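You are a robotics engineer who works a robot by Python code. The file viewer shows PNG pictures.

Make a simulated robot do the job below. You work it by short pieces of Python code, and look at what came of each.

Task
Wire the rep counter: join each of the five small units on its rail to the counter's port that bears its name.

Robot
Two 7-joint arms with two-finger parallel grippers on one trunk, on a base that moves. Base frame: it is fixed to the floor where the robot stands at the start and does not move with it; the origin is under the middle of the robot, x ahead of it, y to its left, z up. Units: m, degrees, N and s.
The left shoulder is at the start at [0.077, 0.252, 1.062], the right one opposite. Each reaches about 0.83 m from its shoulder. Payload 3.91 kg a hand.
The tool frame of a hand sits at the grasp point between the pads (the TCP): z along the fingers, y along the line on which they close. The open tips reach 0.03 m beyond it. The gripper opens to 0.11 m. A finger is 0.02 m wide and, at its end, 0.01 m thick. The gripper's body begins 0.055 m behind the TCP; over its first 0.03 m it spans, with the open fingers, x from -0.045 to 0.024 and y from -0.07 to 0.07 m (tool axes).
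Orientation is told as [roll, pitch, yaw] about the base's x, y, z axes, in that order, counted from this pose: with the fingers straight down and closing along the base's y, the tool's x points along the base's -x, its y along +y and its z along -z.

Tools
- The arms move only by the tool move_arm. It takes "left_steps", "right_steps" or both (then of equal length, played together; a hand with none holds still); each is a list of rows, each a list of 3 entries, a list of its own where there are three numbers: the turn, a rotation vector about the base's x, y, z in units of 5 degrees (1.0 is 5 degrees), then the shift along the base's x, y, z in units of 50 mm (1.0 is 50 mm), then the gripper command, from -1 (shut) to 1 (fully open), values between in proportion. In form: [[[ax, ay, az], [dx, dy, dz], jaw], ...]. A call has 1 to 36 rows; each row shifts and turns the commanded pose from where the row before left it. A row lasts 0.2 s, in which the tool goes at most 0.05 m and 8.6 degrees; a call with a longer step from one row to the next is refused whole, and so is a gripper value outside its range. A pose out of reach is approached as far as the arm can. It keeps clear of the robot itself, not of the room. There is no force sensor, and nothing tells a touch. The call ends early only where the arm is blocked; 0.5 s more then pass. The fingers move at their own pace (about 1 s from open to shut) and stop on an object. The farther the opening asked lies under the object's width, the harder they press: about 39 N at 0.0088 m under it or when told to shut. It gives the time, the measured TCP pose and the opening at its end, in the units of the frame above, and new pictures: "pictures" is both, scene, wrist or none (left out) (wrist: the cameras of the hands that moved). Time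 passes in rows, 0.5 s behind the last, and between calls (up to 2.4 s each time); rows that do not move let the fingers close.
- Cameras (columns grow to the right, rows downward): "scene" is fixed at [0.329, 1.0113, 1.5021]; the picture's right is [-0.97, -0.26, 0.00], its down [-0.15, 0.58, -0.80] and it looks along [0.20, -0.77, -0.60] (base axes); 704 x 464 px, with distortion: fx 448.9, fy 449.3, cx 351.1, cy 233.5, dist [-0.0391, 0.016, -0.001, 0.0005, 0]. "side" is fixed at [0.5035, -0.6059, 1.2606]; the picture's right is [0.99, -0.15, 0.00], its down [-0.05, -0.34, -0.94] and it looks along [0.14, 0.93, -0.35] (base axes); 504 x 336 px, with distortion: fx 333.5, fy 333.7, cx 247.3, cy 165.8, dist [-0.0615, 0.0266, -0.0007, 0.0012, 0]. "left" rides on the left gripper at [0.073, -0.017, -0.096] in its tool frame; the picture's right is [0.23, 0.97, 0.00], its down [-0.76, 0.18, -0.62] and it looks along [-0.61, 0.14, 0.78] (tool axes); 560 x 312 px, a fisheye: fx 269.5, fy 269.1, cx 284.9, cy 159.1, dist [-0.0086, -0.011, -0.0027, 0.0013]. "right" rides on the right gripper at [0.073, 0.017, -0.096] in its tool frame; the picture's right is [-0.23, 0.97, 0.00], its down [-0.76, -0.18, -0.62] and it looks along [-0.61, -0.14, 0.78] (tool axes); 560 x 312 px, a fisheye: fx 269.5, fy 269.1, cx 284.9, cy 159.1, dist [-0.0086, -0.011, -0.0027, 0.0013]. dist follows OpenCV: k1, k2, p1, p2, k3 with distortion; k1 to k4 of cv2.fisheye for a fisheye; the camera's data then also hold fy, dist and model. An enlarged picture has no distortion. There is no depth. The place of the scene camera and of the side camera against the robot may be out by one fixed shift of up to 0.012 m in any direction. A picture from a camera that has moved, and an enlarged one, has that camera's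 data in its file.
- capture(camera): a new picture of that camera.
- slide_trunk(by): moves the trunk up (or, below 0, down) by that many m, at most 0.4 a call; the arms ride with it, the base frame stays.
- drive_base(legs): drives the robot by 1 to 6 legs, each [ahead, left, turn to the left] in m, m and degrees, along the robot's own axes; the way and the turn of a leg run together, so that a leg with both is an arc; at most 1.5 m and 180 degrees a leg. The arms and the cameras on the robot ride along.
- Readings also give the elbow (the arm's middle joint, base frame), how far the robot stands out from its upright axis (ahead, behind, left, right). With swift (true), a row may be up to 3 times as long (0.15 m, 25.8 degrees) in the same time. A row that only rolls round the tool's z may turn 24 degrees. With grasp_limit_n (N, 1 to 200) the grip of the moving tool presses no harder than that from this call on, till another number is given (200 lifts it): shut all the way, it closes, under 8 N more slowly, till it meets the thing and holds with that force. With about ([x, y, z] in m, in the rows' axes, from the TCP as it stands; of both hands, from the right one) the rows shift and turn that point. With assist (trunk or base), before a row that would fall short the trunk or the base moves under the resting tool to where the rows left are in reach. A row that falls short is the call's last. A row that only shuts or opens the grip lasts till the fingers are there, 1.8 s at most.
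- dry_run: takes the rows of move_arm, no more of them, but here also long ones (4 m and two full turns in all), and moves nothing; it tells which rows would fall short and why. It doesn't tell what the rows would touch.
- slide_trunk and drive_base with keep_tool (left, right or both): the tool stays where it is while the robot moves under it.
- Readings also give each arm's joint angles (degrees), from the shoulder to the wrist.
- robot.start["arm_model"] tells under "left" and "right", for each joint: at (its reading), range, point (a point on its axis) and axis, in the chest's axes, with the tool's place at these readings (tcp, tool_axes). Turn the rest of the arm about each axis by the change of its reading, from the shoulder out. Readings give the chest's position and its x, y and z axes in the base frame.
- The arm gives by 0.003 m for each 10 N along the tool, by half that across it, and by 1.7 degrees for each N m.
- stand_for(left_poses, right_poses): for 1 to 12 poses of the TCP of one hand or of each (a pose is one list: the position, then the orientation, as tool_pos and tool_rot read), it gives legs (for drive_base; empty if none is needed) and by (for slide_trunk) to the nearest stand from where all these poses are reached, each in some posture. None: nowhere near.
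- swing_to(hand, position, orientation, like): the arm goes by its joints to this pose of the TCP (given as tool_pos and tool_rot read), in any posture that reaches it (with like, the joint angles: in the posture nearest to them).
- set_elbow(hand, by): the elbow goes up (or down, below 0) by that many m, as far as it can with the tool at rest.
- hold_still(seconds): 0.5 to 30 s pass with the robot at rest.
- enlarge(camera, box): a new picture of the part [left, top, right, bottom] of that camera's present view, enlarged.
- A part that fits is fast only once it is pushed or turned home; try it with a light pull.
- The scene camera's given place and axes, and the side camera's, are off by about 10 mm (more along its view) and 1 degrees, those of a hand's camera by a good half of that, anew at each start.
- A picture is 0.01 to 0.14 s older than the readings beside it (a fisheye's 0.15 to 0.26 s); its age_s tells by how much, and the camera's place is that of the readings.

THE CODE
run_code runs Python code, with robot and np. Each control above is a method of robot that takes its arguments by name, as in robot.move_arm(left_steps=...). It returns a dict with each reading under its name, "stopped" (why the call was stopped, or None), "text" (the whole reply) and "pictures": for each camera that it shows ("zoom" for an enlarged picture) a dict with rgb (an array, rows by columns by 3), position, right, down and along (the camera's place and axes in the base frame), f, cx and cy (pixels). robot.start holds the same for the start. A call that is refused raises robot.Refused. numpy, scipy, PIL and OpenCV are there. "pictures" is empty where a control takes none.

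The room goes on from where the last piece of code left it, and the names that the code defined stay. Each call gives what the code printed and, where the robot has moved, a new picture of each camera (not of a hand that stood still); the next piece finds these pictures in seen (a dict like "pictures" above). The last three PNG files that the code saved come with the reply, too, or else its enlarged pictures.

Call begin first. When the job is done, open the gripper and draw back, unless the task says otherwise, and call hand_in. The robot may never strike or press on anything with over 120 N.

Request:
begin()

```text
The code runs in /workdir/runs/start0.
time: 0.0
left_tool_pos: [0.3234, 0.3981, 1.1911]
left_tool_rot: [0.0, -0.1, 0.1]
left_width: 0.1099
left_joint angles: [41.6, 122.3, 27.4, 107.5, 134.7, -110.2, 31.4]
left_elbow: [0.0729, 0.5249, 1.2517]
right_tool_pos: [0.4321, -0.0172, 1.1674]
right_tool_rot: [0.1, -0.1, 0.0]
right_width: 0.1101
right_joint angles: [147.6, 10.5, -70.0, 83.7, 114.6, -115.2, 83.3]
right_elbow: [0.3733, -0.2837, 1.2137]
trunk travel left (down, up): [-0.325, 0.189]
robot x, y, heading: [-0.0003, 0.0012, -0.0]
stands out: [0.481, 0.311, 0.606, 0.356]
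chest position: [0.0598, -0.0, 1.0726]
chest axes: [[0.8457, 0.0, -0.5337], [0.0, 1.0, 0.0], [0.5337, 0.0, 0.8457]]
at 0 s; pictures: scene, right, left, side
```

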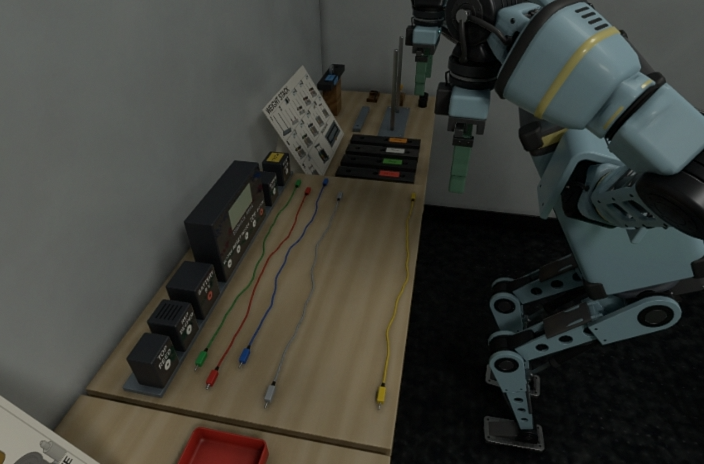

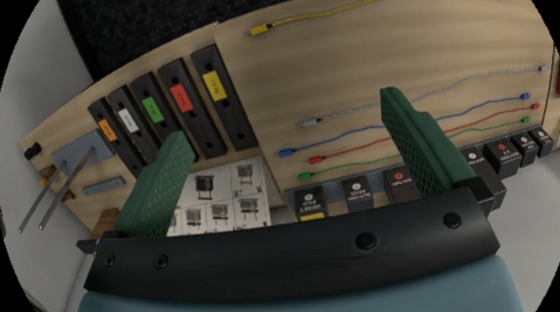

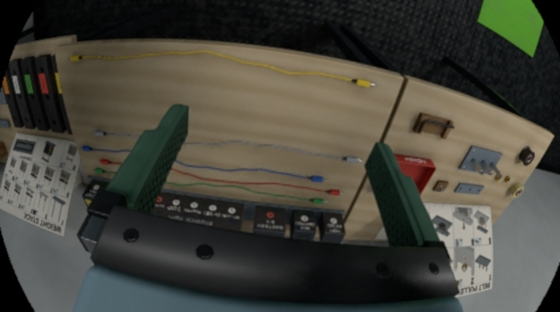

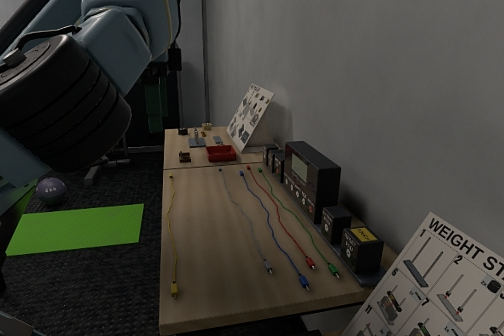

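```python
print(robot.start.keys())
print(robot.start['arm_model'])
for k,v in robot.start['pictures'].items():
    print(k,{a:b for a,b in v.items() if a!='rgb'})
r=robot.enlarge(camera='scene',box=[110,250,290,420])
r=robot.enlarge(camera='scene',box=[170,140,350,290])
r=robot.enlarge(camera='side',box=[240,130,400,300])
```

```text
dict_keys(['stopped', 'text', 'time', 'left_tool_pos', 'left_tool_rot', 'left_width', 'left_joint angles', 'left_elbow', 'right_tool_pos', 'right_tool_rot', 'right_width', 'right_joint angles', 'right_elbow', 'trunk travel left (down, up)', 'robot x, y, heading', 'stands out', 'chest position', 'chest axes', 'pictures', 'arm_model'])
{'left': {'at': [41.64, 122.25, 27.37, 107.46, 134.73, -110.19, 31.42], 'range': [[-66.0, 170.0], [-23.0, 147.0], [-147.0, 147.0], [2.0, 144.0], [-164.0, 164.0], [-115.0, 115.0], [-172.0, 172.0]], 'point': [[0.02, 0.182, 0.0], [0.02, 0.252, 0.0], [-0.0154, 0.3364, 0.0398], [-0.0858, 0.5261, 0.1591], [-0.0439, 0.5001, 0.2493], [0.0592, 0.3983, 0.3998], [0.0886, 0.3983, 0.3533]], 'axis': [[0.0, -1.0, 0.0], [0.7473, 0.0, 0.6644], [0.3546, -0.8457, -0.3988], [0.8426, 0.4739, -0.2559], [-0.4931, 0.4878, -0.7204], [-0.4391, -0.8544, -0.2779], [-0.5346, -0.0001, 0.8451]], 'slides': [False, False, False, False, False, False, False], 'tcp': [0.1607, 0.3983, 0.2392], 'tool_axes': [[-0.8451, -0.0019, -0.5346], [-0.0017, 1.0, -0.0009], [0.5346, 0.0001, -0.8451]]}, 'right': {'at': [147.58, 10.46, -70.04, 83.72, 114.59, -115.16, 83.33], 'range': [[-66.0, 170.0], [-23.0, 147.0], [-147.0, 147.0], [2.0, 144.0], [-164.0, 164.0], [-115.0, 115.0], [-172.0, 172.0]], 'point': [[0.02, -0.182, 0.0], [0.02, -0.252, 0.0], [0.0726, -0.2701, 0.0829], [0.1895, -0.2847, 0.2861], [0.1923, -0.2047, 0.3506], [0.1635, -0.017, 0.4375], [0.1929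, -0.017, 0.391]], 'axis': [[0.0, -1.0, 0.0], [0.8442, 0.0, -0.5361], [0.5272, -0.1815, 0.8302], [-0.8267, -0.3357, 0.4516], [-0.1379, 0.899, 0.4158], [0.84, -0.1163, 0.53], [0.5336, 0.0, -0.8457]], 'slides': [False, False, False, False, False, False, False], 'tcp': [0.2649, -0.017, 0.2768], 'tool_axes': [[-0.8457, 0.0, -0.5336], [0.0, 1.0, 0.0], [0.5336, 0.0, -0.8457]]}}
scene {'position': array([0.329 , 1.0113, 1.5021]), 'right': array([-0.9666, -0.2563,  0.    ]), 'down': array([-0.1548,  0.5836, -0.7971]), 'along': array([ 0.2043, -0.7705, -0.6038]), 'f': 448.9, 'cx': 351.1, 'cy': 233.5, 'fy': 449.3, 'dist': array([-0.0391,  0.016 , -0.001 ,  0.0005,  0.    ]), 'model': 'radial', 'age_s': 0.097}
right {'position': array([3.5850e-01, 4.0000e-04, 1.2623e+00]), 'right': array([0.2259, 0.9741, 0.0015]), 'down': array([ 0.7612, -0.1774,  0.6237]), 'along': array([ 0.6079, -0.1397, -0.7817]), 'f': 269.5, 'cx': 284.9, 'cy': 159.1, 'fy': 269.1, 'dist': array([-0.0086, -0.011 , -0.0027,  0.0013]), 'model': 'fisheye', 'age_s': 0.213}
left {'position': array([0.2517, 0.3801, 1.285 ]), 'right': array([-2.304e-01,  9.731e-01,  8.000e-04]), 'down': array([0.7606, 0.1795, 0.6239]), 'along': array([ 0.6069,  0.1443, -0.7815]), 'f': 269.5, 'cx': 284.9, 'cy': 159.1, 'fy': 269.1, 'dist': array([-0.0086, -0.011 , -0.0027,  0.0013]), 'model': 'fisheye', 'age_s': 0.197}
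side {'position': array([ 0.5035, -0.6059,  1.2606]), 'right': array([ 0.988 , -0.1545,  0.    ]), 'down': array([-0.0539, -0.3445, -0.9372]), 'along': array([ 0.1448,  0.926 , -0.3487]), 'f': 333.5, 'cx': 247.3, 'cy': 165.8, 'fy': 333.7, 'dist': array([-0.0615,  0.0266, -0.0007,  0.0012,  0.    ]), 'model': 'radial', 'age_s': 0.076}
at 0 s; pictures: 002_zoom.png, 003_zoom.png, 004_zoom.png
```

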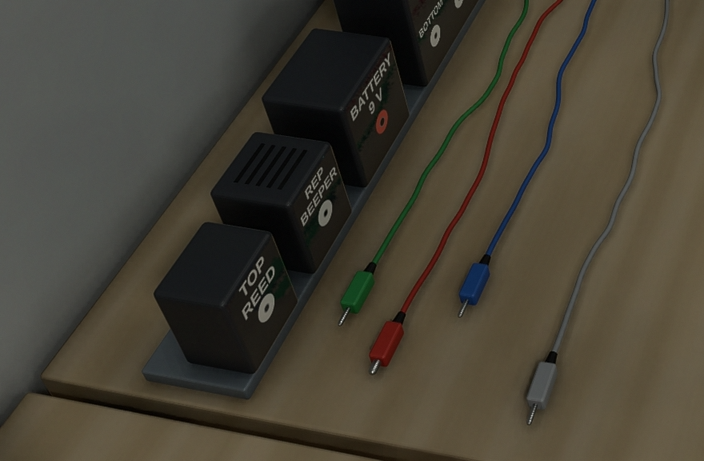

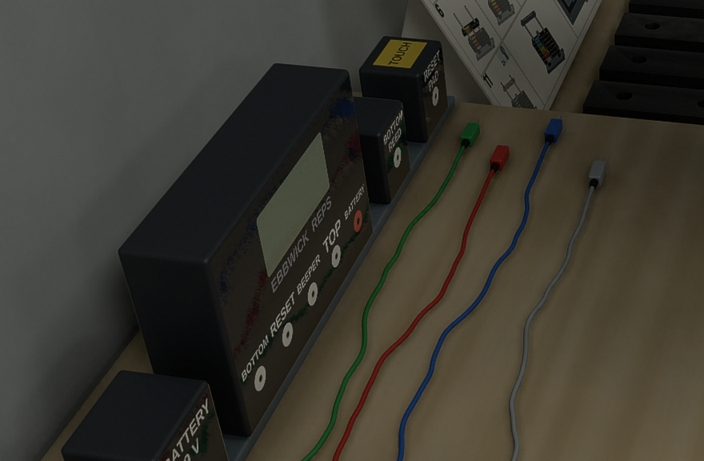

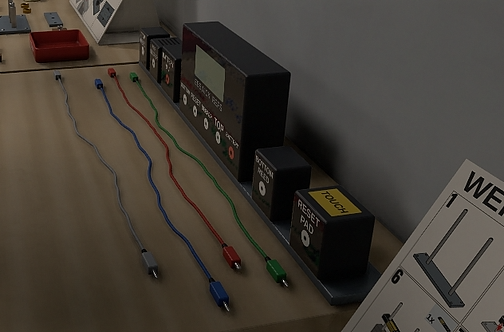

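```python
import cv2, numpy as np
from PIL import Image
from scipy.spatial.transform import Rotation as Rot
np.set_printoptions(precision=4,suppress=True,linewidth=150)
def camR(c): return np.array([c['right'],c['down'],c['along']],float)
def Kof(c): return np.array([[c['f'],0,c['cx']],[0,c.get('fy',c['f']),c['cy']],[0,0,1.]])
def ray(c,u,v):
    p=np.array([[[u,v]]],float)
    m=c.get('model')
    if m=='fisheye':
        x=(u-c['cx'])/c['f'];y=(v-c['cy'])/c['fy'];td=np.hypot(x,y);th=td;k=c['dist']
        for i in range(20):
            th=td/(1+k[0]*th**2+k[1]*th**4+k[2]*th**6+k[3]*th**8)
        d=np.array([np.sin(th)*x/max(td,1e-9),np.sin(th)*y/max(td,1e-9),np.cos(th)])
    elif m=='radial':
        q=cv2.undistortPoints(p,Kof(c),np.array(c['dist']))[0,0]; d=np.array([q[0],q[1],1])
    else:
        d=np.array([(u-c['cx'])/c['f'],(v-c['cy'])/c.get('fy',c['f']),1])
    d=camR(c).T@d
    return np.array(c['position'],float),d/np.linalg.norm(d)
def proj(c,P):
    P=np.atleast_2d(np.array(P,float)); q=(P-np.array(c['position']))@camR(c).T
    m=c.get('model')
    if m=='fisheye':
        r=np.hypot(q[:,0],q[:,1]);th=np.arctan2(r,q[:,2]);k=c['dist']
        td=th*(1+k[0]*th**2+k[1]*th**4+k[2]*th**6+k[3]*th**8)
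        o=np.c_[c['f']*td*q[:,0]/r+c['cx'],c['fy']*td*q[:,1]/r+c['cy']]
    elif m=='radial':
        o=cv2.projectPoints(q,np.zeros(3),np.zeros(3),Kof(c),np.array(c['dist']))[0][:,0]
    else:
        o=np.c_[c['f']*q[:,0]/q[:,2]+c['cx'],c.get('fy',c['f'])*q[:,1]/q[:,2]+c['cy']]
    return o if len(o)>1 else o[0]
def onz(c,u,v,z):
    o,d=ray(c,u,v); return o+d*(z-o[2])/d[2]
def onx(c,u,v,x):
    o,d=ray(c,u,v); return o+d*(x-o[0])/d[0]
def tri(obs):
    A=np.zeros((3,3));b=np.zeros(3);rs=[]
    for c,u,v in obs:
        o,d=ray(c,u,v);M=np.eye(3)-np.outer(d,d);A+=M;b+=M@o;rs.append((o,M))
    P=np.linalg.solve(A,b)
    return P,[round(float(np.linalg.norm(M@(P-o))),4) for o,M in rs]
S0=robot.start['pictures']
zs1=robot.enlarge(camera='scene',box=[110,250,290,420])['pictures']['zoom']
zs2=robot.enlarge(camera='scene',box=[170,140,350,290])['pictures']['zoom']
zd=robot.enlarge(camera='side',box=[240,130,400,300])['pictures']['zoom']
print({a:b for a,b in zd.items() if a!='rgb'})
for n,a,b in [('reset',(435,96),(306,238)),('bottomreed',(397,157),(262,188)),('pbat',(358,221),(231,152)),('pbot',(260,378),(185,99)),('green',(470,133),(276,270)),('red',(500,157),(232,257)),('blue',(553,129),(219,294)),('grey',(597,172),(151,262))]:
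    print(n,tri([(zs2,*a),(zd,*b)]))
print(tri([(zs1,382,122),(zd,167,78)]))
print(tri([(zs1,358,290),(zd,134,76)]))
print(tri([(zs1,386,343),(zd,112,73)]))
print(tri([(zs1,473,283),(zd,99,84)]))
print(tri([(S0['scene'],381,394),(S0['left'],364,83),(S0['side'],172,176)]))
print(tri([(S0['scene'],414,197),(S0['left'],76,58),(S0['side'],175,290),(S0['right'],258,30)]))
```

```text
{'position': array([ 0.5035, -0.6059,  1.2606]), 'right': array([ 0.988 , -0.1545,  0.    ]), 'down': array([-0.0539, -0.3445, -0.9372]), 'along': array([ 0.1448,  0.926 , -0.3487]), 'f': 639.6, 'cx': 109.9, 'cy': 69.2, 'age_s': 0.076}
reset (array([ 0.8062, -0.0616,  0.8511]), [0.004, 0.004])
bottomreed (array([0.7998, 0.048 , 0.8489]), [0.0042, 0.0042])
pbat (array([0.794 , 0.1481, 0.8468]), [0.0037, 0.0037])
pbot (array([0.7829, 0.3486, 0.8427]), [0.0036, 0.0036])
green (array([ 0.7744, -0.0637,  0.8142]), [0.0034, 0.0034])
red (array([ 0.7341, -0.0332,  0.8124]), [0.0022, 0.0022])
blue (array([ 0.6997, -0.0925,  0.8145]), [0.0023, 0.0023])
grey (array([ 0.6394, -0.0309,  0.8137]), [0.0001, 0.0001])
(array([0.7765, 0.4504, 0.8415]), [0.0032, 0.0032])
(array([0.7383, 0.5703, 0.8015]), [0.0022, 0.0022])
(array([0.699 , 0.6025, 0.7981]), [0.0025, 0.0025])
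(array([0.6634, 0.5423, 0.7995]), [0.002, 0.002])
(array([0.4005, 0.5657, 0.8036]), [0.0088, 0.0096, 0.0085])
(array([ 0.4401, -0.0627,  0.8088]), [0.0153, 0.016, 0.0066, 0.0061])
at 0 s; pictures: 005_zoom.png, 006_zoom.png, 007_zoom.png
```

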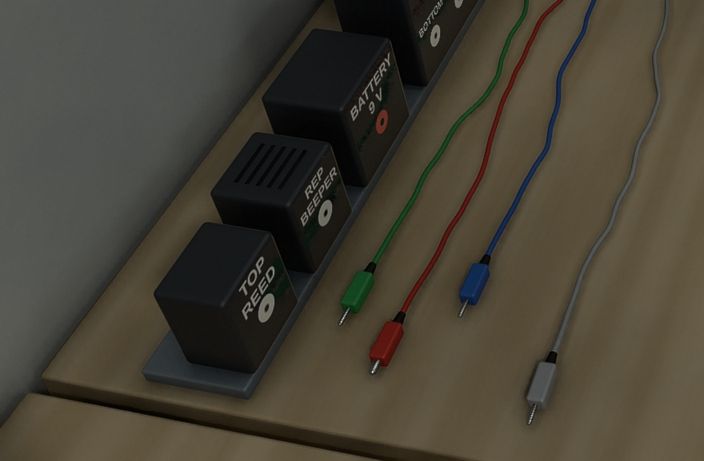

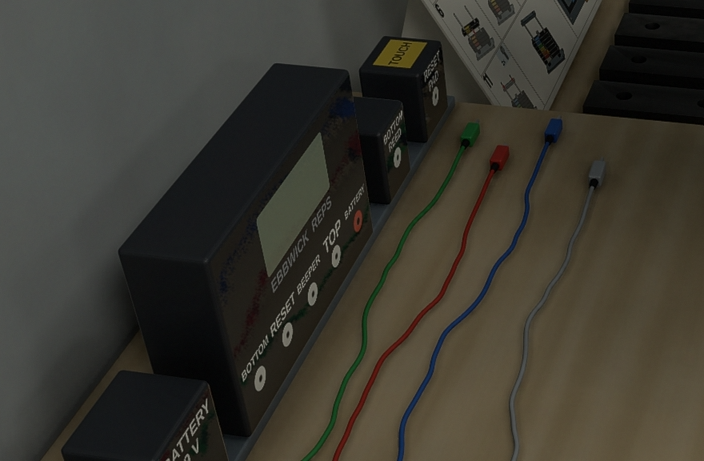

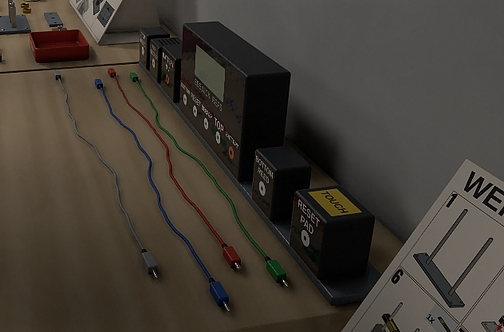

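```python
R0=np.diag([-1.,1,-1])
def Rof(rpy): return Rot.from_euler('xyz',rpy,degrees=True).as_matrix()@R0
def rpyof(R): return Rot.from_matrix(R@R0.T).as_euler('xyz',degrees=True)
last=robot.start
def pose(h,r=None):
    r=r or last
    return np.array(r[h+'_tool_pos'],float),Rof(r[h+'_tool_rot'])
ins=lambda y:[0.75,y,0.865,0,-28,0]
pk=lambda x,y,yaw:[x,y,0.835,0,-28,yaw]
for name,kw in [('L all',dict(left_poses=[ins(y) for y in (-0.06,0.25,0.61)])),
 ('R all',dict(right_poses=[ins(y) for y in (-0.06,0.25,0.61)])),
 ('LR',dict(left_poses=[ins(y) for y in (0.25,0.61)]+[pk(0.73,0.57,90),pk(0.42,0.57,90)],right_poses=[ins(y) for y in (-0.06,0.25)]+[pk(0.76,-0.06,-90),pk(0.42,-0.06,-90)])),
 ('L',dict(left_poses=[ins(y) for y in (0.25,0.61)]+[pk(0.73,0.57,90)])),
 ('R',dict(right_poses=[ins(y) for y in (-0.06,0.25)]+[pk(0.76,-0.06,-90)])),
 ]:
    try:
        r=robot.stand_for(**kw);print(name,r['text'])
    except Exception as e: print(name,e)
r=robot.enlarge(camera='scene',box=[400,20,520,200])
r=robot.enlarge(camera='left',box=[290,120,390,220])
r=robot.enlarge(camera='left',box=[320,50,410,110])
```

```text
L all legs: [[0.15, 0.075, 0.0], [0.0, 0.0, -15.0]]
by: 0.0
R all legs: [[0.15, 0.375, 0.0], [0.0, 0.0, 30.0]]
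by: -0.1
LR legs: [[0.075, 0.15, 0.0]]
by: -0.1
L legs: [[0.15, 0.15, 0.0]]
by: 0.0
R legs: [[0.225, 0.15, 0.0]]
by: 0.0
at 0 s; pictures: scene, side, 013_zoom.png, 014_zoom.png, 015_zoom.png
```

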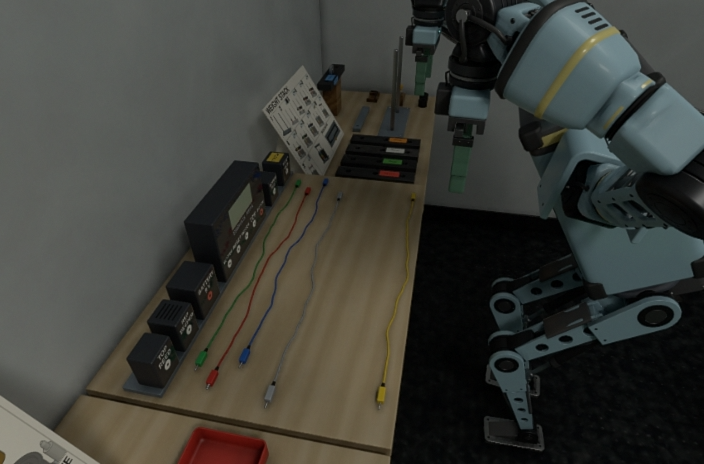

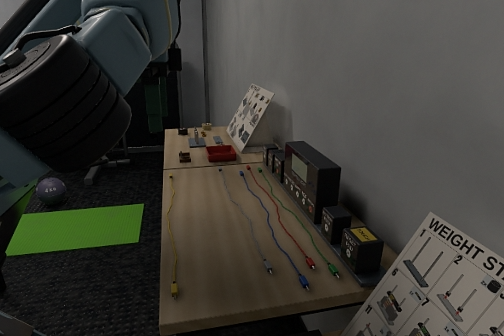

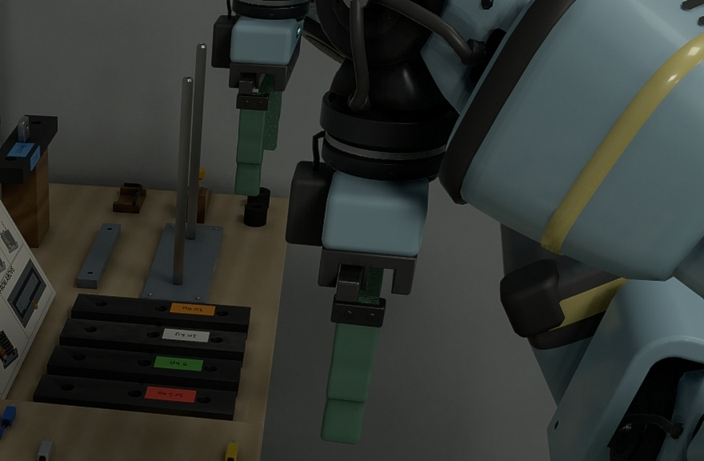

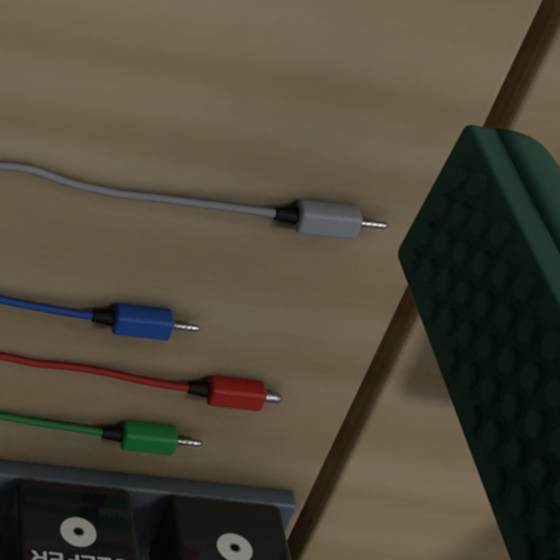

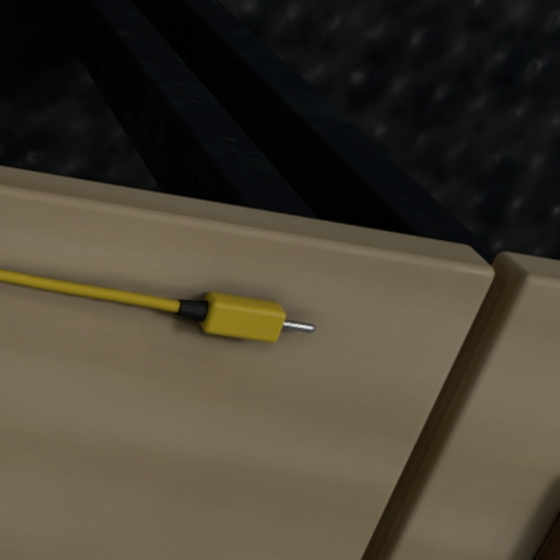

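```python
last=robot.drive_base(legs=[[0.0,0.24,0.0],[0.12,0,0]])
print(last['text'])
```

```text
time: 4.2
left_tool_pos: [0.4423, 0.6393, 1.1891]
left_tool_rot: [-0.1, -0.2, 0.4]
left_width: 0.1099
left_joint angles: [41.6, 122.2, 27.4, 107.5, 134.7, -110.2, 31.4]
left_elbow: [0.1917, 0.7682, 1.2529]
right_tool_pos: [0.5521, 0.2258, 1.1665]
right_tool_rot: [0.0, 0.0, 0.3]
right_width: 0.1101
right_joint angles: [147.6, 10.4, -70.0, 83.7, 114.6, -115.2, 83.3]
right_elbow: [0.4936, -0.0398, 1.2149]
trunk travel left (down, up): [-0.325, 0.189]
robot x, y, heading: [0.1195, 0.2428, 0.2]
stands out: [0.48, 0.312, 0.606, 0.356]
chest position: [0.1801, 0.2413, 1.0736]
chest axes: [[0.8459, 0.0025, -0.5333], [-0.0029, 1.0, 0.0], [0.5333, 0.0015, 0.8459]]
at 4 s; pictures: scene, right, left, side
```

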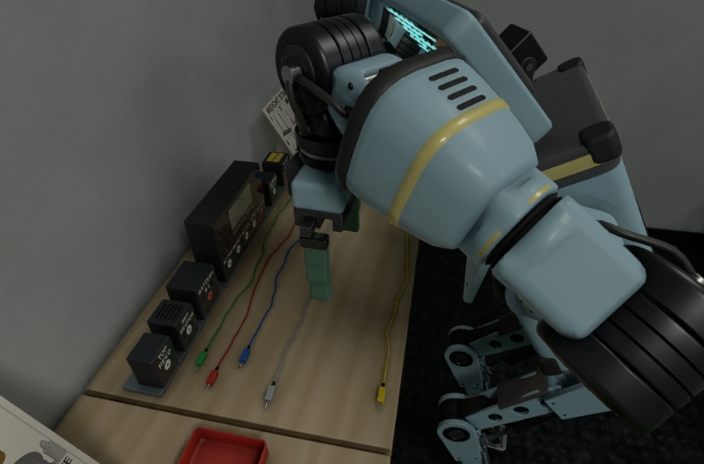

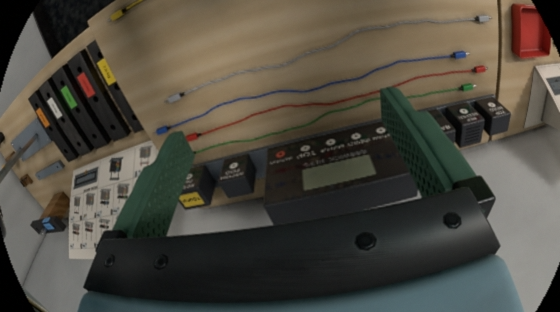

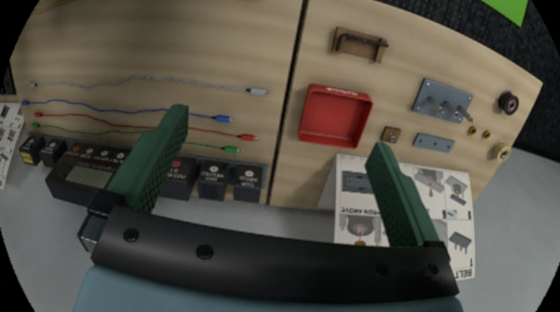

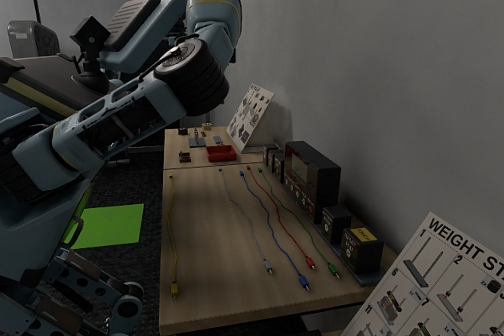

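```python
JAW={'left':1.0,'right':1.0}
def jaw_of(w): return float(np.clip(w/0.11*2-1,-1,1))
def rows_between(p0,Ra,p1,Rb,jaw,step=0.04,astep=7.0,n=None):
    dp=np.array(p1)-p0; rv=Rot.from_matrix(Rb@Ra.T).as_rotvec(degrees=True)
    if n is None: n=max(1,int(np.ceil(np.linalg.norm(dp)/step)),int(np.ceil(np.linalg.norm(rv)/astep)))
    return [[list(map(float,rv/n/5)),list(map(float,dp/n/0.05)),float(jaw)] for i in range(n)]
def brief(r,h):
    print(h,'t',r['time'],'pos',r[h+'_tool_pos'],'rot',r[h+'_tool_rot'],'w',r[h+'_width'],'q',r[h+'_joint angles'],'elb',r[h+'_elbow'],'stop',r['stopped'])
def plan(h,wps,step=0.04,astep=7.0):
    p,R=pose(h); rows=[]
    for w in wps:
        Rb=Rof(w[3:6]); rows+=rows_between(p,R,w[:3],Rb,JAW[h],step,astep); p=np.array(w[:3],float);R=Rb
    return rows
def run(h,rows,quiet=False,**kw):
    global last
    for i in range(0,len(rows),36):
        last=robot.move_arm(**{h+'_steps':rows[i:i+36]},**kw)
        if last['stopped']: 
            print('STOPPED',last['text']);break
    if not quiet: brief(last,h)
    return last
def go(h,*wps,step=0.04,astep=7.0,**kw): return run(h,plan(h,wps,step,astep),**kw)
def dry(h,*wps):
    p,R=pose(h); rows=[]
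    rows=plan(h,wps,0.05,8.5)
    if len(rows)>36: rows=plan(h,wps,0.1,17)
    r=robot.dry_run(**{h+'_steps':rows}); print(r['text']); return r
def rel(h,d=(0,0,0),rv=(0,0,0),step=0.02,astep=5.0,**kw):
    rows=rows_between(np.zeros(3),np.eye(3),np.array(d,float),Rot.from_rotvec(rv,degrees=True).as_matrix(),JAW[h],step,astep)
    return run(h,rows,**kw)
def grip(h,w,**kw):
    JAW[h]=jaw_of(w); return run(h,[[[0,0,0],[0,0,0],JAW[h]]],**kw)
dry('right',[0.66,0.05,0.95,0,-28,0])
dry('left',[0.66,0.5,0.95,0,-28,0])
```

```text
every row is in reach
every row is in reach
at 4 s; pictures: scene, side
```

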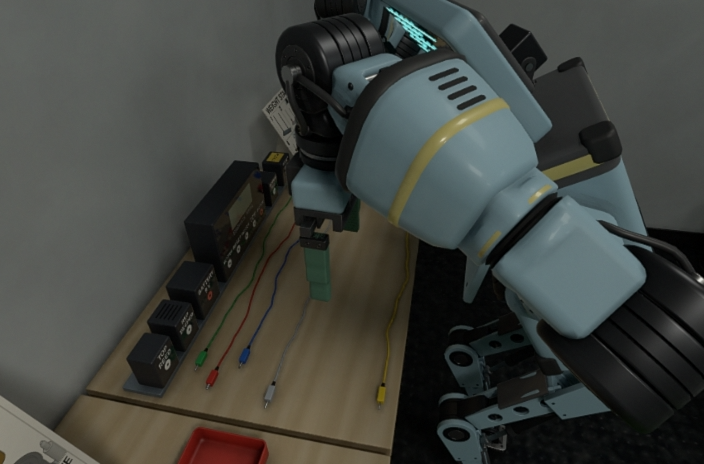

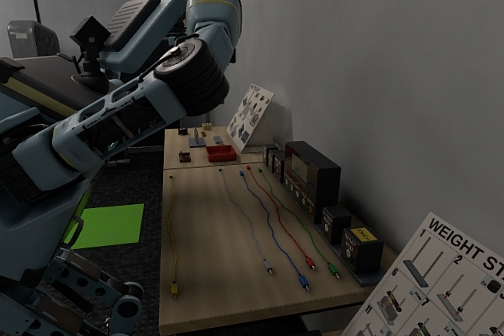

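```python
go('right',[0.66,0.02,0.95,0,-28,0])
go('left',[0.66,0.52,0.95,0,-28,0])
print(last['text'])
```

```text
right t 6.2 pos [0.6594, 0.0207, 0.9452] rot [-0.1, -28.0, -0.1] w 0.1101 q [130.1, 51.4, -90.2, 118.9, 71.2, -82.5, 69.0] elb [0.4286, -0.254, 1.0977] stop None
left t 8.4 pos [0.6616, 0.5197, 0.9498] rot [0.2, -27.6, 0.0] w 0.1099 q [-6.1, 135.0, 34.3, 118.0, 88.0, -48.9, 65.2] elb [0.3708, 0.7161, 1.2401] stop None
time: 8.4
left_tool_pos: [0.6616, 0.5197, 0.9498]
left_tool_rot: [0.2, -27.6, 0.0]
left_width: 0.1099
left_joint angles: [-6.1, 135.0, 34.3, 118.0, 88.0, -48.9, 65.2]
left_elbow: [0.3708, 0.7161, 1.2401]
right_tool_pos: [0.6594, 0.0196, 0.9463]
right_tool_rot: [-0.2, -28.0, -0.1]
right_width: 0.1101
right_joint angles: [130.3, 51.3, -90.1, 119.0, 71.4, -82.8, 69.1]
right_elbow: [0.4306, -0.2528, 1.0934]
left joints allow a turn about the tool's z of: [230.0, -100.0]
trunk travel left (down, up): [-0.325, 0.189]
robot x, y, heading: [0.1197, 0.2428, 0.2]
stands out: [0.565, 0.311, 0.555, 0.557]
chest position: [0.1805, 0.2407, 1.0724]
chest axes: [[0.8456, 0.0027, -0.5339], [-0.003, 1.0, 0.0003], [0.5339, 0.0013, 0.8456]]
at 8 s; pictures: scene, right, left, side
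```

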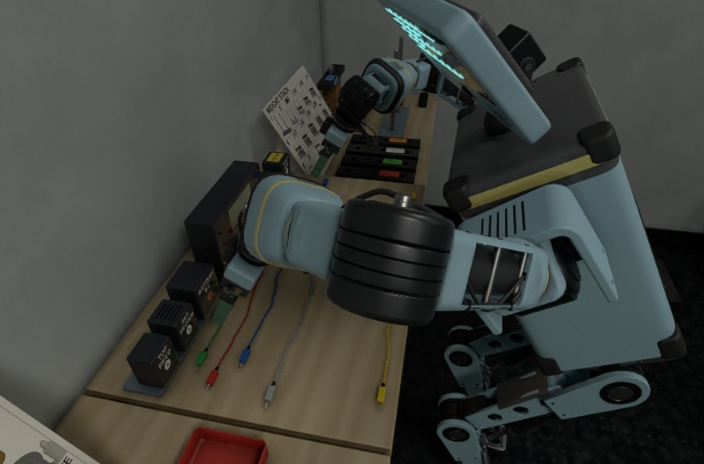

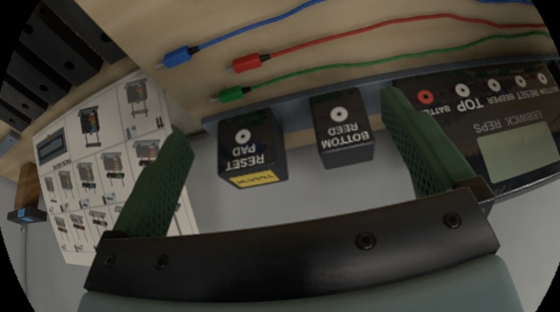

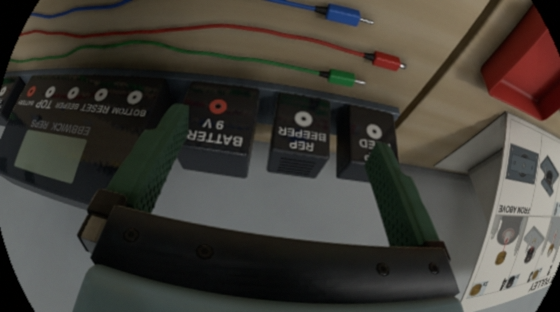

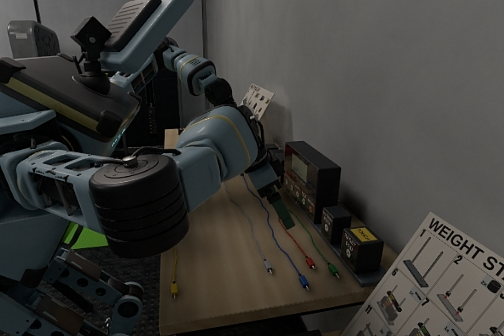

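```python
zl1=robot.enlarge(camera='left',box=[310,0,420,100])['pictures']['zoom']
zr1=robot.enlarge(camera='right',box=[150,20,280,150])['pictures']['zoom']
zl2=robot.enlarge(camera='left',box=[200,70,400,180])['pictures']['zoom']
for z in (zl1,zr1,zl2): print({a:b for a,b in z.items() if a!='rgb'},z['rgb'].shape)
print({a:b for a,b in seen['left'].items() if a!='rgb'})
```

```text
{'position': array([0.554 , 0.5035, 0.9999]), 'right': array([-0.2003,  0.9743, -0.1028]), 'down': array([0.3836, 0.1745, 0.9069]), 'along': array([ 0.9015,  0.1422, -0.4086]), 'f': 1020.9, 'cx': -96.9, 'cy': 781.3, 'age_s': 0.216} (560, 560, 3)
{'position': array([0.5502, 0.0392, 0.9965]), 'right': array([0.203 , 0.9736, 0.1046]), 'down': array([ 0.3802, -0.1768,  0.9079]), 'along': array([ 0.9024, -0.1445, -0.4061]), 'f': 929.2, 'cx': 574.8, 'cy': 591.2, 'age_s': 0.198} (560, 560, 3)
{'position': array([0.554 , 0.5035, 0.9999]), 'right': array([-0.2003,  0.9743, -0.1028]), 'down': array([0.3836, 0.1745, 0.9069]), 'along': array([ 0.9015,  0.1422, -0.4086]), 'f': 686.6, 'cx': 233.0, 'cy': 378.1, 'age_s': 0.216} (560, 560, 3)
{'position': array([0.554 , 0.5035, 0.9999]), 'right': array([-0.2003,  0.9743, -0.1028]), 'down': array([0.3836, 0.1745, 0.9069]), 'along': array([ 0.9015,  0.1422, -0.4086]), 'f': 269.5, 'cx': 284.9, 'cy': 159.1, 'fy': 269.1, 'dist': array([-0.0086, -0.011 , -0.0027,  0.0013]), 'model': 'fisheye', 'age_s': 0.216}
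at 8 s; pictures: 025_zoom.png, 026_zoom.png, 027_zoom.png
```

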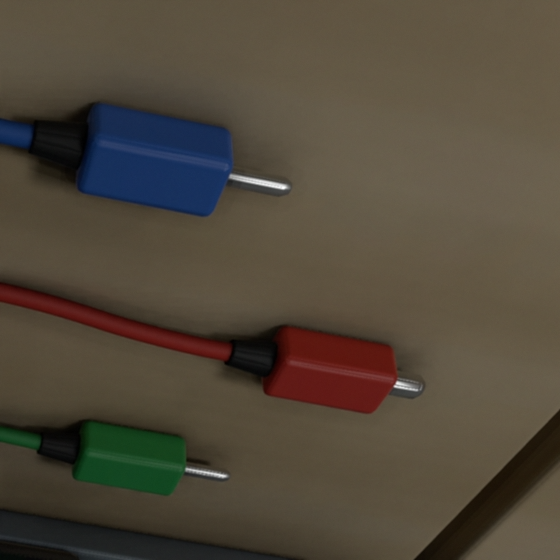

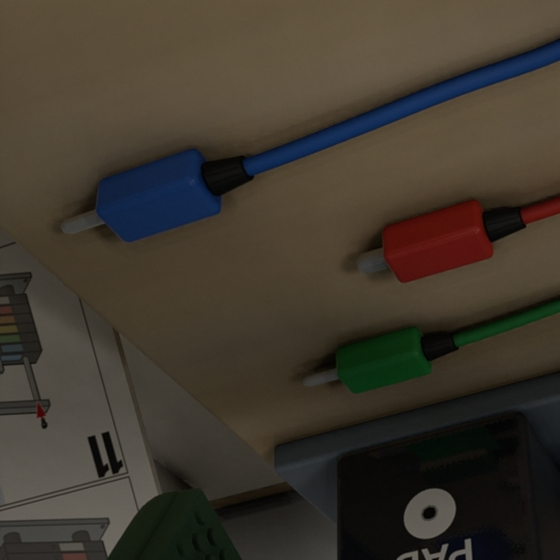

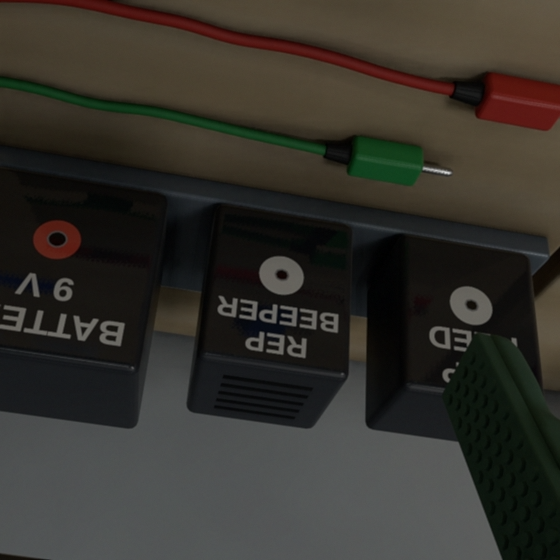

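```python
import time
SOCK={'uRESET':[0.80,-0.06,0.848],'uBOTTOM':[0.798,0.048,0.847],'pBATT':[0.794,0.148,0.846],'pTOP':[0.791,0.198,0.845],'pBEEP':[0.788,0.248,0.845],'pRESET':[0.786,0.298,0.844],'pBOTTOM':[0.783,0.348,0.843],'uBATT':[0.777,0.45,0.842],'uBEEP':[0.775,0.53,0.842],'uTOP':[0.772,0.61,0.842]}
SOCK={k:np.array(v) for k,v in SOCK.items()}
print(tri([(seen['left'],135,97),(seen['right'],543,79)]))
print(tri([(seen['left'],32,91),(seen['right'],425,97)]))
for k,v in SOCK.items(): print(k,proj(seen['left'],v),proj(seen['right'],v))
t=time.time();z=robot.enlarge(camera='right',box=[290,70,383,163])['pictures']['zoom'];print(time.time()-t,z['f'])
z=robot.enlarge(camera='right',box=[315,90,365,140])['pictures']['zoom'];print(time.time()-t,z['f'],z['rgb'].shape)
z=robot.enlarge(camera='left',box=[195,80,245,130])['pictures']['zoom'];print(time.time()-t,z['f'],z['rgb'].shape)
```

```text
(array([0.7855, 0.3703, 0.8476]), [0.0057, 0.0057])
(array([0.8061, 0.1688, 0.8431]), [0.0066, 0.0066])
uRESET [-26.967   83.3578] [230.6193 139.4071]
uBOTTOM [-6.2255 83.1877] [325.4258 118.7842]
pBATT [20.8981 82.8311] [413.1022 101.1945]
pTOP [38.8035 82.3078] [451.2206  93.5438]
pBEEP [60.3793 82.7626] [484.4033  88.0666]
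pRESET [87.5291 83.6988] [511.6161  83.6947]
pBOTTOM [120.1388  85.0461] [534.3511  79.9526]
uBATT [205.0725  92.8151] [569.3119  75.4093]
uBEEP [282.6986 105.7147] [588.3141  74.553 ]
uTOP [357.0084 120.4339] [602.9415  73.8893]
0.8127949237823486 1478.5
1.5827810764312744 2089.0 (560, 560, 3)
2.3588435649871826 2089.0 (560, 560, 3)
at 8 s; pictures: 028_zoom.png, 029_zoom.png, 030_zoom.png
```

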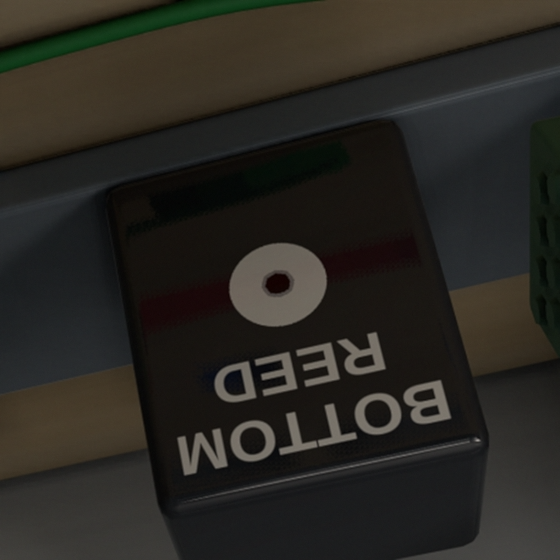

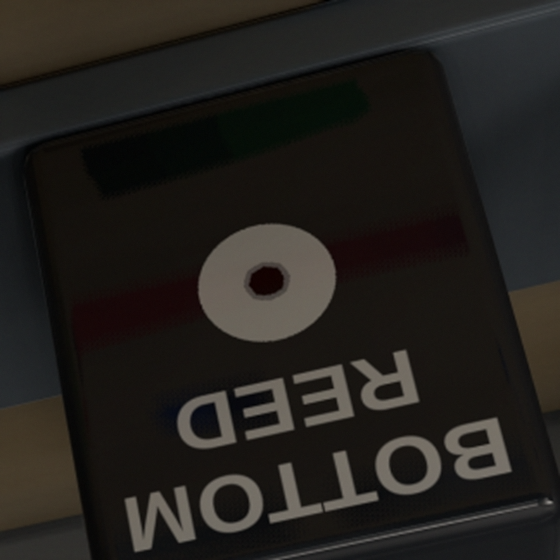

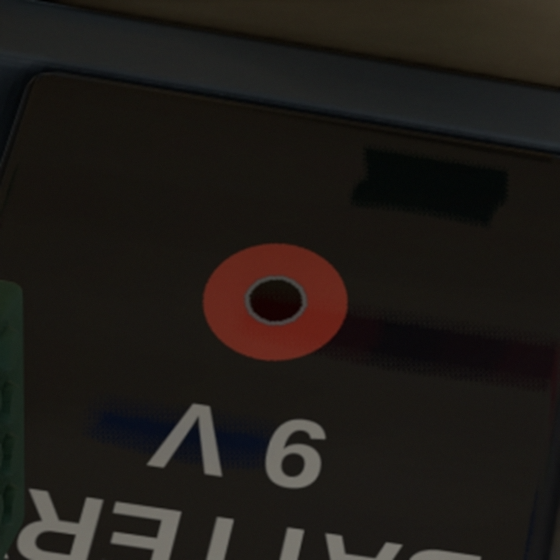

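```python
SOCK={k:v+np.array([0.005,0.016,0.0]) for k,v in SOCK.items()}
NRM=np.array([-1,-0.05,0.]);NRM/=np.linalg.norm(NRM)
SIZE={'left':(560,312),'right':(560,312),'scene':(704,464),'side':(504,336)}
def zoom(cam,u,v,half=35):
    W,H=SIZE[cam]
    l=int(np.clip(round(u-half),0,W-2*half));t=int(np.clip(round(v-half),0,H-2*half))
    return robot.enlarge(camera=cam,box=[l,t,l+2*half,t+2*half])['pictures']['zoom']
def raysP(c,uv):
    d=np.c_[(uv[:,0]-c['cx'])/c['f'],(uv[:,1]-c['cy'])/c['f'],np.ones(len(uv))]@camR(c)
    return d/np.linalg.norm(d,axis=1)[:,None]
def find_ring(z,P,maxd=0.02,thr=None):
    g=cv2.GaussianBlur(z['rgb'].max(axis=2).astype(np.float32),(0,0),1.0)
    best=None
    for th in ([thr] if thr else [80,65,100]):
        m=(g>th).astype(np.uint8)
        cs,hi=cv2.findContours(m,cv2.RETR_EXTERNAL,cv2.CHAIN_APPROX_NONE)
        e1=np.cross([0,0,1.],NRM);e2=np.array([0,0,1.]);o=np.array(z['position'])
        for c in cs:
            if len(c)<40: continue
            d=raysP(z,c[:,0,:].astype(float)); X=o+d*(((P-o)@NRM)/(d@NRM))[:,None]
            a=(X-P)@e1;b=(X-P)@e2
            s=np.linalg.lstsq(np.c_[2*a,2*b,np.ones(len(a))],a*a+b*b,rcond=None)[0]
            r=np.sqrt(s[2]+s[0]**2+s[1]**2);res=np.std(np.hypot(a-s[0],b-s[1]))
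            if 0.007<r<0.0105 and res<0.0003 and np.hypot(s[0],s[1])<maxd:
                C=P+s[0]*e1+s[1]*e2
                if best is None or res<best[2]-0.00003: best=(C,r,res)
        if best: break
    return best
OBS=[] # (cam,viewid,name,cam dict(no rgb),unit ray in camera frame,radius/dist)
VID=[0]
def strip(c): return {a:b for a,b in c.items() if a!='rgb'}
def survey(cam,names=None,verbose=True):
    c=robot.capture(camera=cam)['pictures'][cam]; VID[0]+=1; out={}
    W,H=SIZE[cam]
    for k in (names or SOCK):
        u,v=proj(c,SOCK[k])
        if not(25<u<W-25 and 15<v<H-15): continue
        if cam in('left','right') and v>205: continue
        z=zoom(cam,u,v,35 if cam in('left','right') else 25)
        b=find_ring(z,SOCK[k])
        if b:
            d=b[0]-z['position'];dist=np.linalg.norm(d)
            OBS.append((cam,VID[0],k,strip(z),camR(z)@d/dist,b[1]/dist)); out[k]=b[0]
            if verbose: print(cam,k,b[0],round(b[1],5),round(b[2],5))
    return out
survey('left');survey('right');
```

```text
left pTOP [0.7953 0.2286 0.8555] 0.0077 0.00029
left pBEEP [0.7924 0.276  0.8552] 0.00801 0.00016
left pRESET [0.7906 0.3227 0.854 ] 0.00828 0.00013
left pBOTTOM [0.7877 0.3706 0.8536] 0.00826 0.00012
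left uBATT [0.782  0.4663 0.8525] 0.00843 8e-05
left uBEEP [0.7796 0.5537 0.8498] 0.00871 7e-05
left uTOP [0.7766 0.6333 0.8478] 0.00877 8e-05
right uRESET [ 0.8051 -0.0466  0.8448] 0.00896 6e-05
right uBOTTOM [0.803  0.0641 0.8415] 0.00911 5e-05
right pBATT [0.7988 0.1675 0.8398] 0.00921 6e-05
right pTOP [0.7957 0.2192 0.8396] 0.00918 8e-05
right pBEEP [0.7927 0.2709 0.8394] 0.00908 0.00011
right pRESET [0.7905 0.3239 0.8385] 0.00893 0.00017
at 8 s; pictures: 044_zoom.png, 045_zoom.png, 046_zoom.png
```

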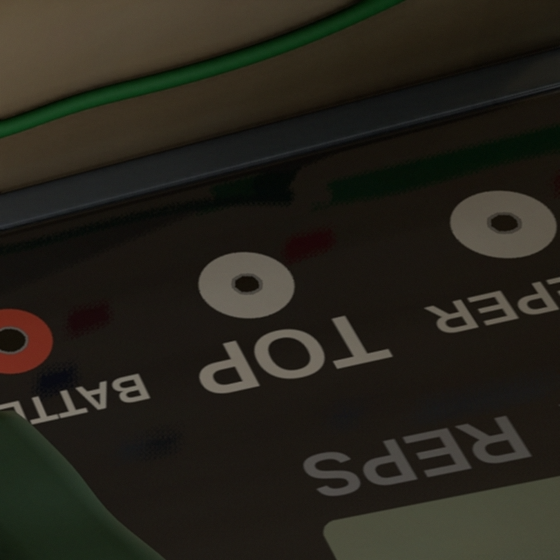

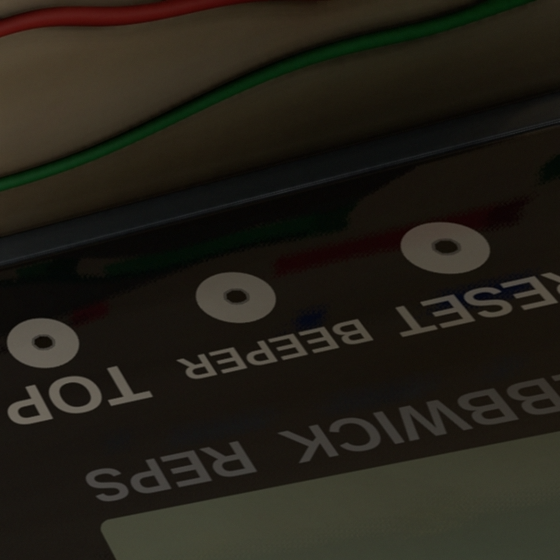

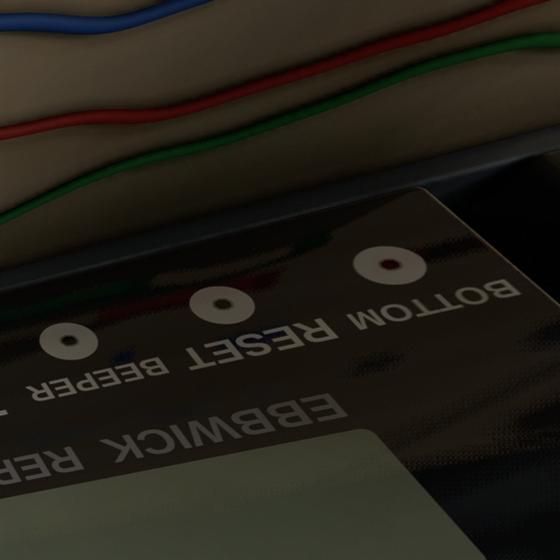

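```python
for w in [[0.68,0.05,0.91,0,-30,0],[0.67,0.08,0.93,0,-15,35],[0.68,0.18,0.92,0,-40,20],[0.68,0.26,0.90,0,-28,0],[0.66,0.22,0.93,0,-20,-30],[0.66,0.12,0.96,18,-35,-15],[0.66,0.15,0.98,-15,-5,5]]:
    go('right',w)
    if last['stopped']: break
    last=robot.hold_still(seconds=0.5)
    o=survey('right',verbose=False); print({k:v.round(4).tolist() for k,v in o.items()})
```

```text
right t 9.2 pos [0.681, 0.0509, 0.9114] rot [0.4, -30.0, -0.4] w 0.1101 q [125.7, 45.8, -91.9, 115.6, 64.0, -79.4, 73.0] elb [0.4509, -0.2287, 1.0752] stop None
{'uRESET': [0.8051, -0.0468, 0.8448], 'uBOTTOM': [0.803, 0.0633, 0.8419], 'pTOP': [0.7958, 0.2182, 0.84], 'pBEEP': [0.7927, 0.27, 0.8397], 'pRESET': [0.7906, 0.3229, 0.8388]}
right t 11.2 pos [0.6694, 0.0784, 0.9315] rot [0.1, -15.1, 35.3] w 0.1101 q [129.0, 41.9, -88.9, 104.9, 89.0, -80.7, 28.5] elb [0.4645, -0.2116, 1.0911] stop None
{'uRESET': [0.8051, -0.0454, 0.8472], 'uBOTTOM': [0.803, 0.0646, 0.8432], 'pBATT': [0.7988, 0.1675, 0.8409], 'pTOP': [0.7957, 0.219, 0.8405], 'pBEEP': [0.7927, 0.2705, 0.8402], 'pRESET': [0.7905, 0.3233, 0.839]}
right t 13.2 pos [0.6806, 0.1805, 0.9217] rot [-0.3, -40.0, 20.2] w 0.1101 q [124.3, 32.0, -91.0, 114.5, 54.6, -72.5, 68.6] elb [0.4961, -0.1625, 1.0684] stop None
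{'uRESET': [0.8053, -0.0497, 0.8448], 'uBOTTOM': [0.8032, 0.0591, 0.8422], 'pBATT': [0.7991, 0.1618, 0.8407], 'pTOP': [0.796, 0.2137, 0.8404], 'pBEEP': [0.7929, 0.2655, 0.8401], 'pBOTTOM': [0.7877, 0.3704, 0.839], 'uBATT': [0.7816, 0.4749, 0.8385]}
right t 14.9 pos [0.6807, 0.2598, 0.8985] rot [-0.1, -27.7, -0.2] w 0.1101 q [123.6, 10.7, -90.1, 94.8, 63.5, -87.6, 85.0] elb [0.5321, -0.0425, 1.0665] stop None
{'uRESET': [0.8052, -0.0476, 0.8473], 'pBATT': [0.7992, 0.1591, 0.8425], 'pTOP': [0.7962, 0.2109, 0.8421], 'pBEEP': [0.7931, 0.2629, 0.8417], 'pRESET': [0.7909, 0.3152, 0.8408], 'uBATT': [0.7817, 0.473, 0.8395]}
right t 16.7 pos [0.6596, 0.22, 0.9288] rot [0.3, -19.9, -30.1] w 0.1101 q [125.5, 11.5, -85.1, 92.9, 74.2, -102.2, 109.0] elb [0.531, -0.0491, 1.076] stop None
{'uBOTTOM': [0.8034, 0.0555, 0.8392], 'pBATT': [0.7993, 0.1578, 0.8375], 'pTOP': [0.7962, 0.2101, 0.8372], 'pRESET': [0.7909, 0.3151, 0.8359], 'pBOTTOM': [0.7878, 0.3681, 0.8357]}
right t 18.7 pos [0.6601, 0.1198, 0.9606] rot [17.9, -34.8, -14.9] w 0.1101 q [123.0, 41.0, -81.8, 121.8, 59.5, -81.4, 91.0] elb [0.4702, -0.2059, 1.0708] stop None
{'uBOTTOM': [0.8031, 0.0626, 0.8415], 'pBATT': [0.7989, 0.165, 0.8397], 'pTOP': [0.7959, 0.2167, 0.8394], 'pBEEP': [0.7928, 0.2684, 0.8391], 'pRESET': [0.7906, 0.321, 0.8381]}
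right t 21.0 pos [0.6586, 0.1486, 0.9805] rot [-14.8, -5.1, 5.1] w 0.1101 q [137.9, 18.0, -92.8, 89.5, 93.9, -103.6, 65.6] elb [0.5115, -0.0834, 1.1454] stop None
{'uBOTTOM': [0.8032, 0.0596, 0.8391], 'pBATT': [0.7991, 0.1621, 0.8361], 'pTOP': [0.796, 0.2141, 0.8357], 'pRESET': [0.7907, 0.3191, 0.8339], 'pBOTTOM': [0.7876, 0.3715, 0.8334]}
at 21 s; pictures: scene, right, side, 118_zoom.png, 119_zoom.png, 120_zoom.png
```

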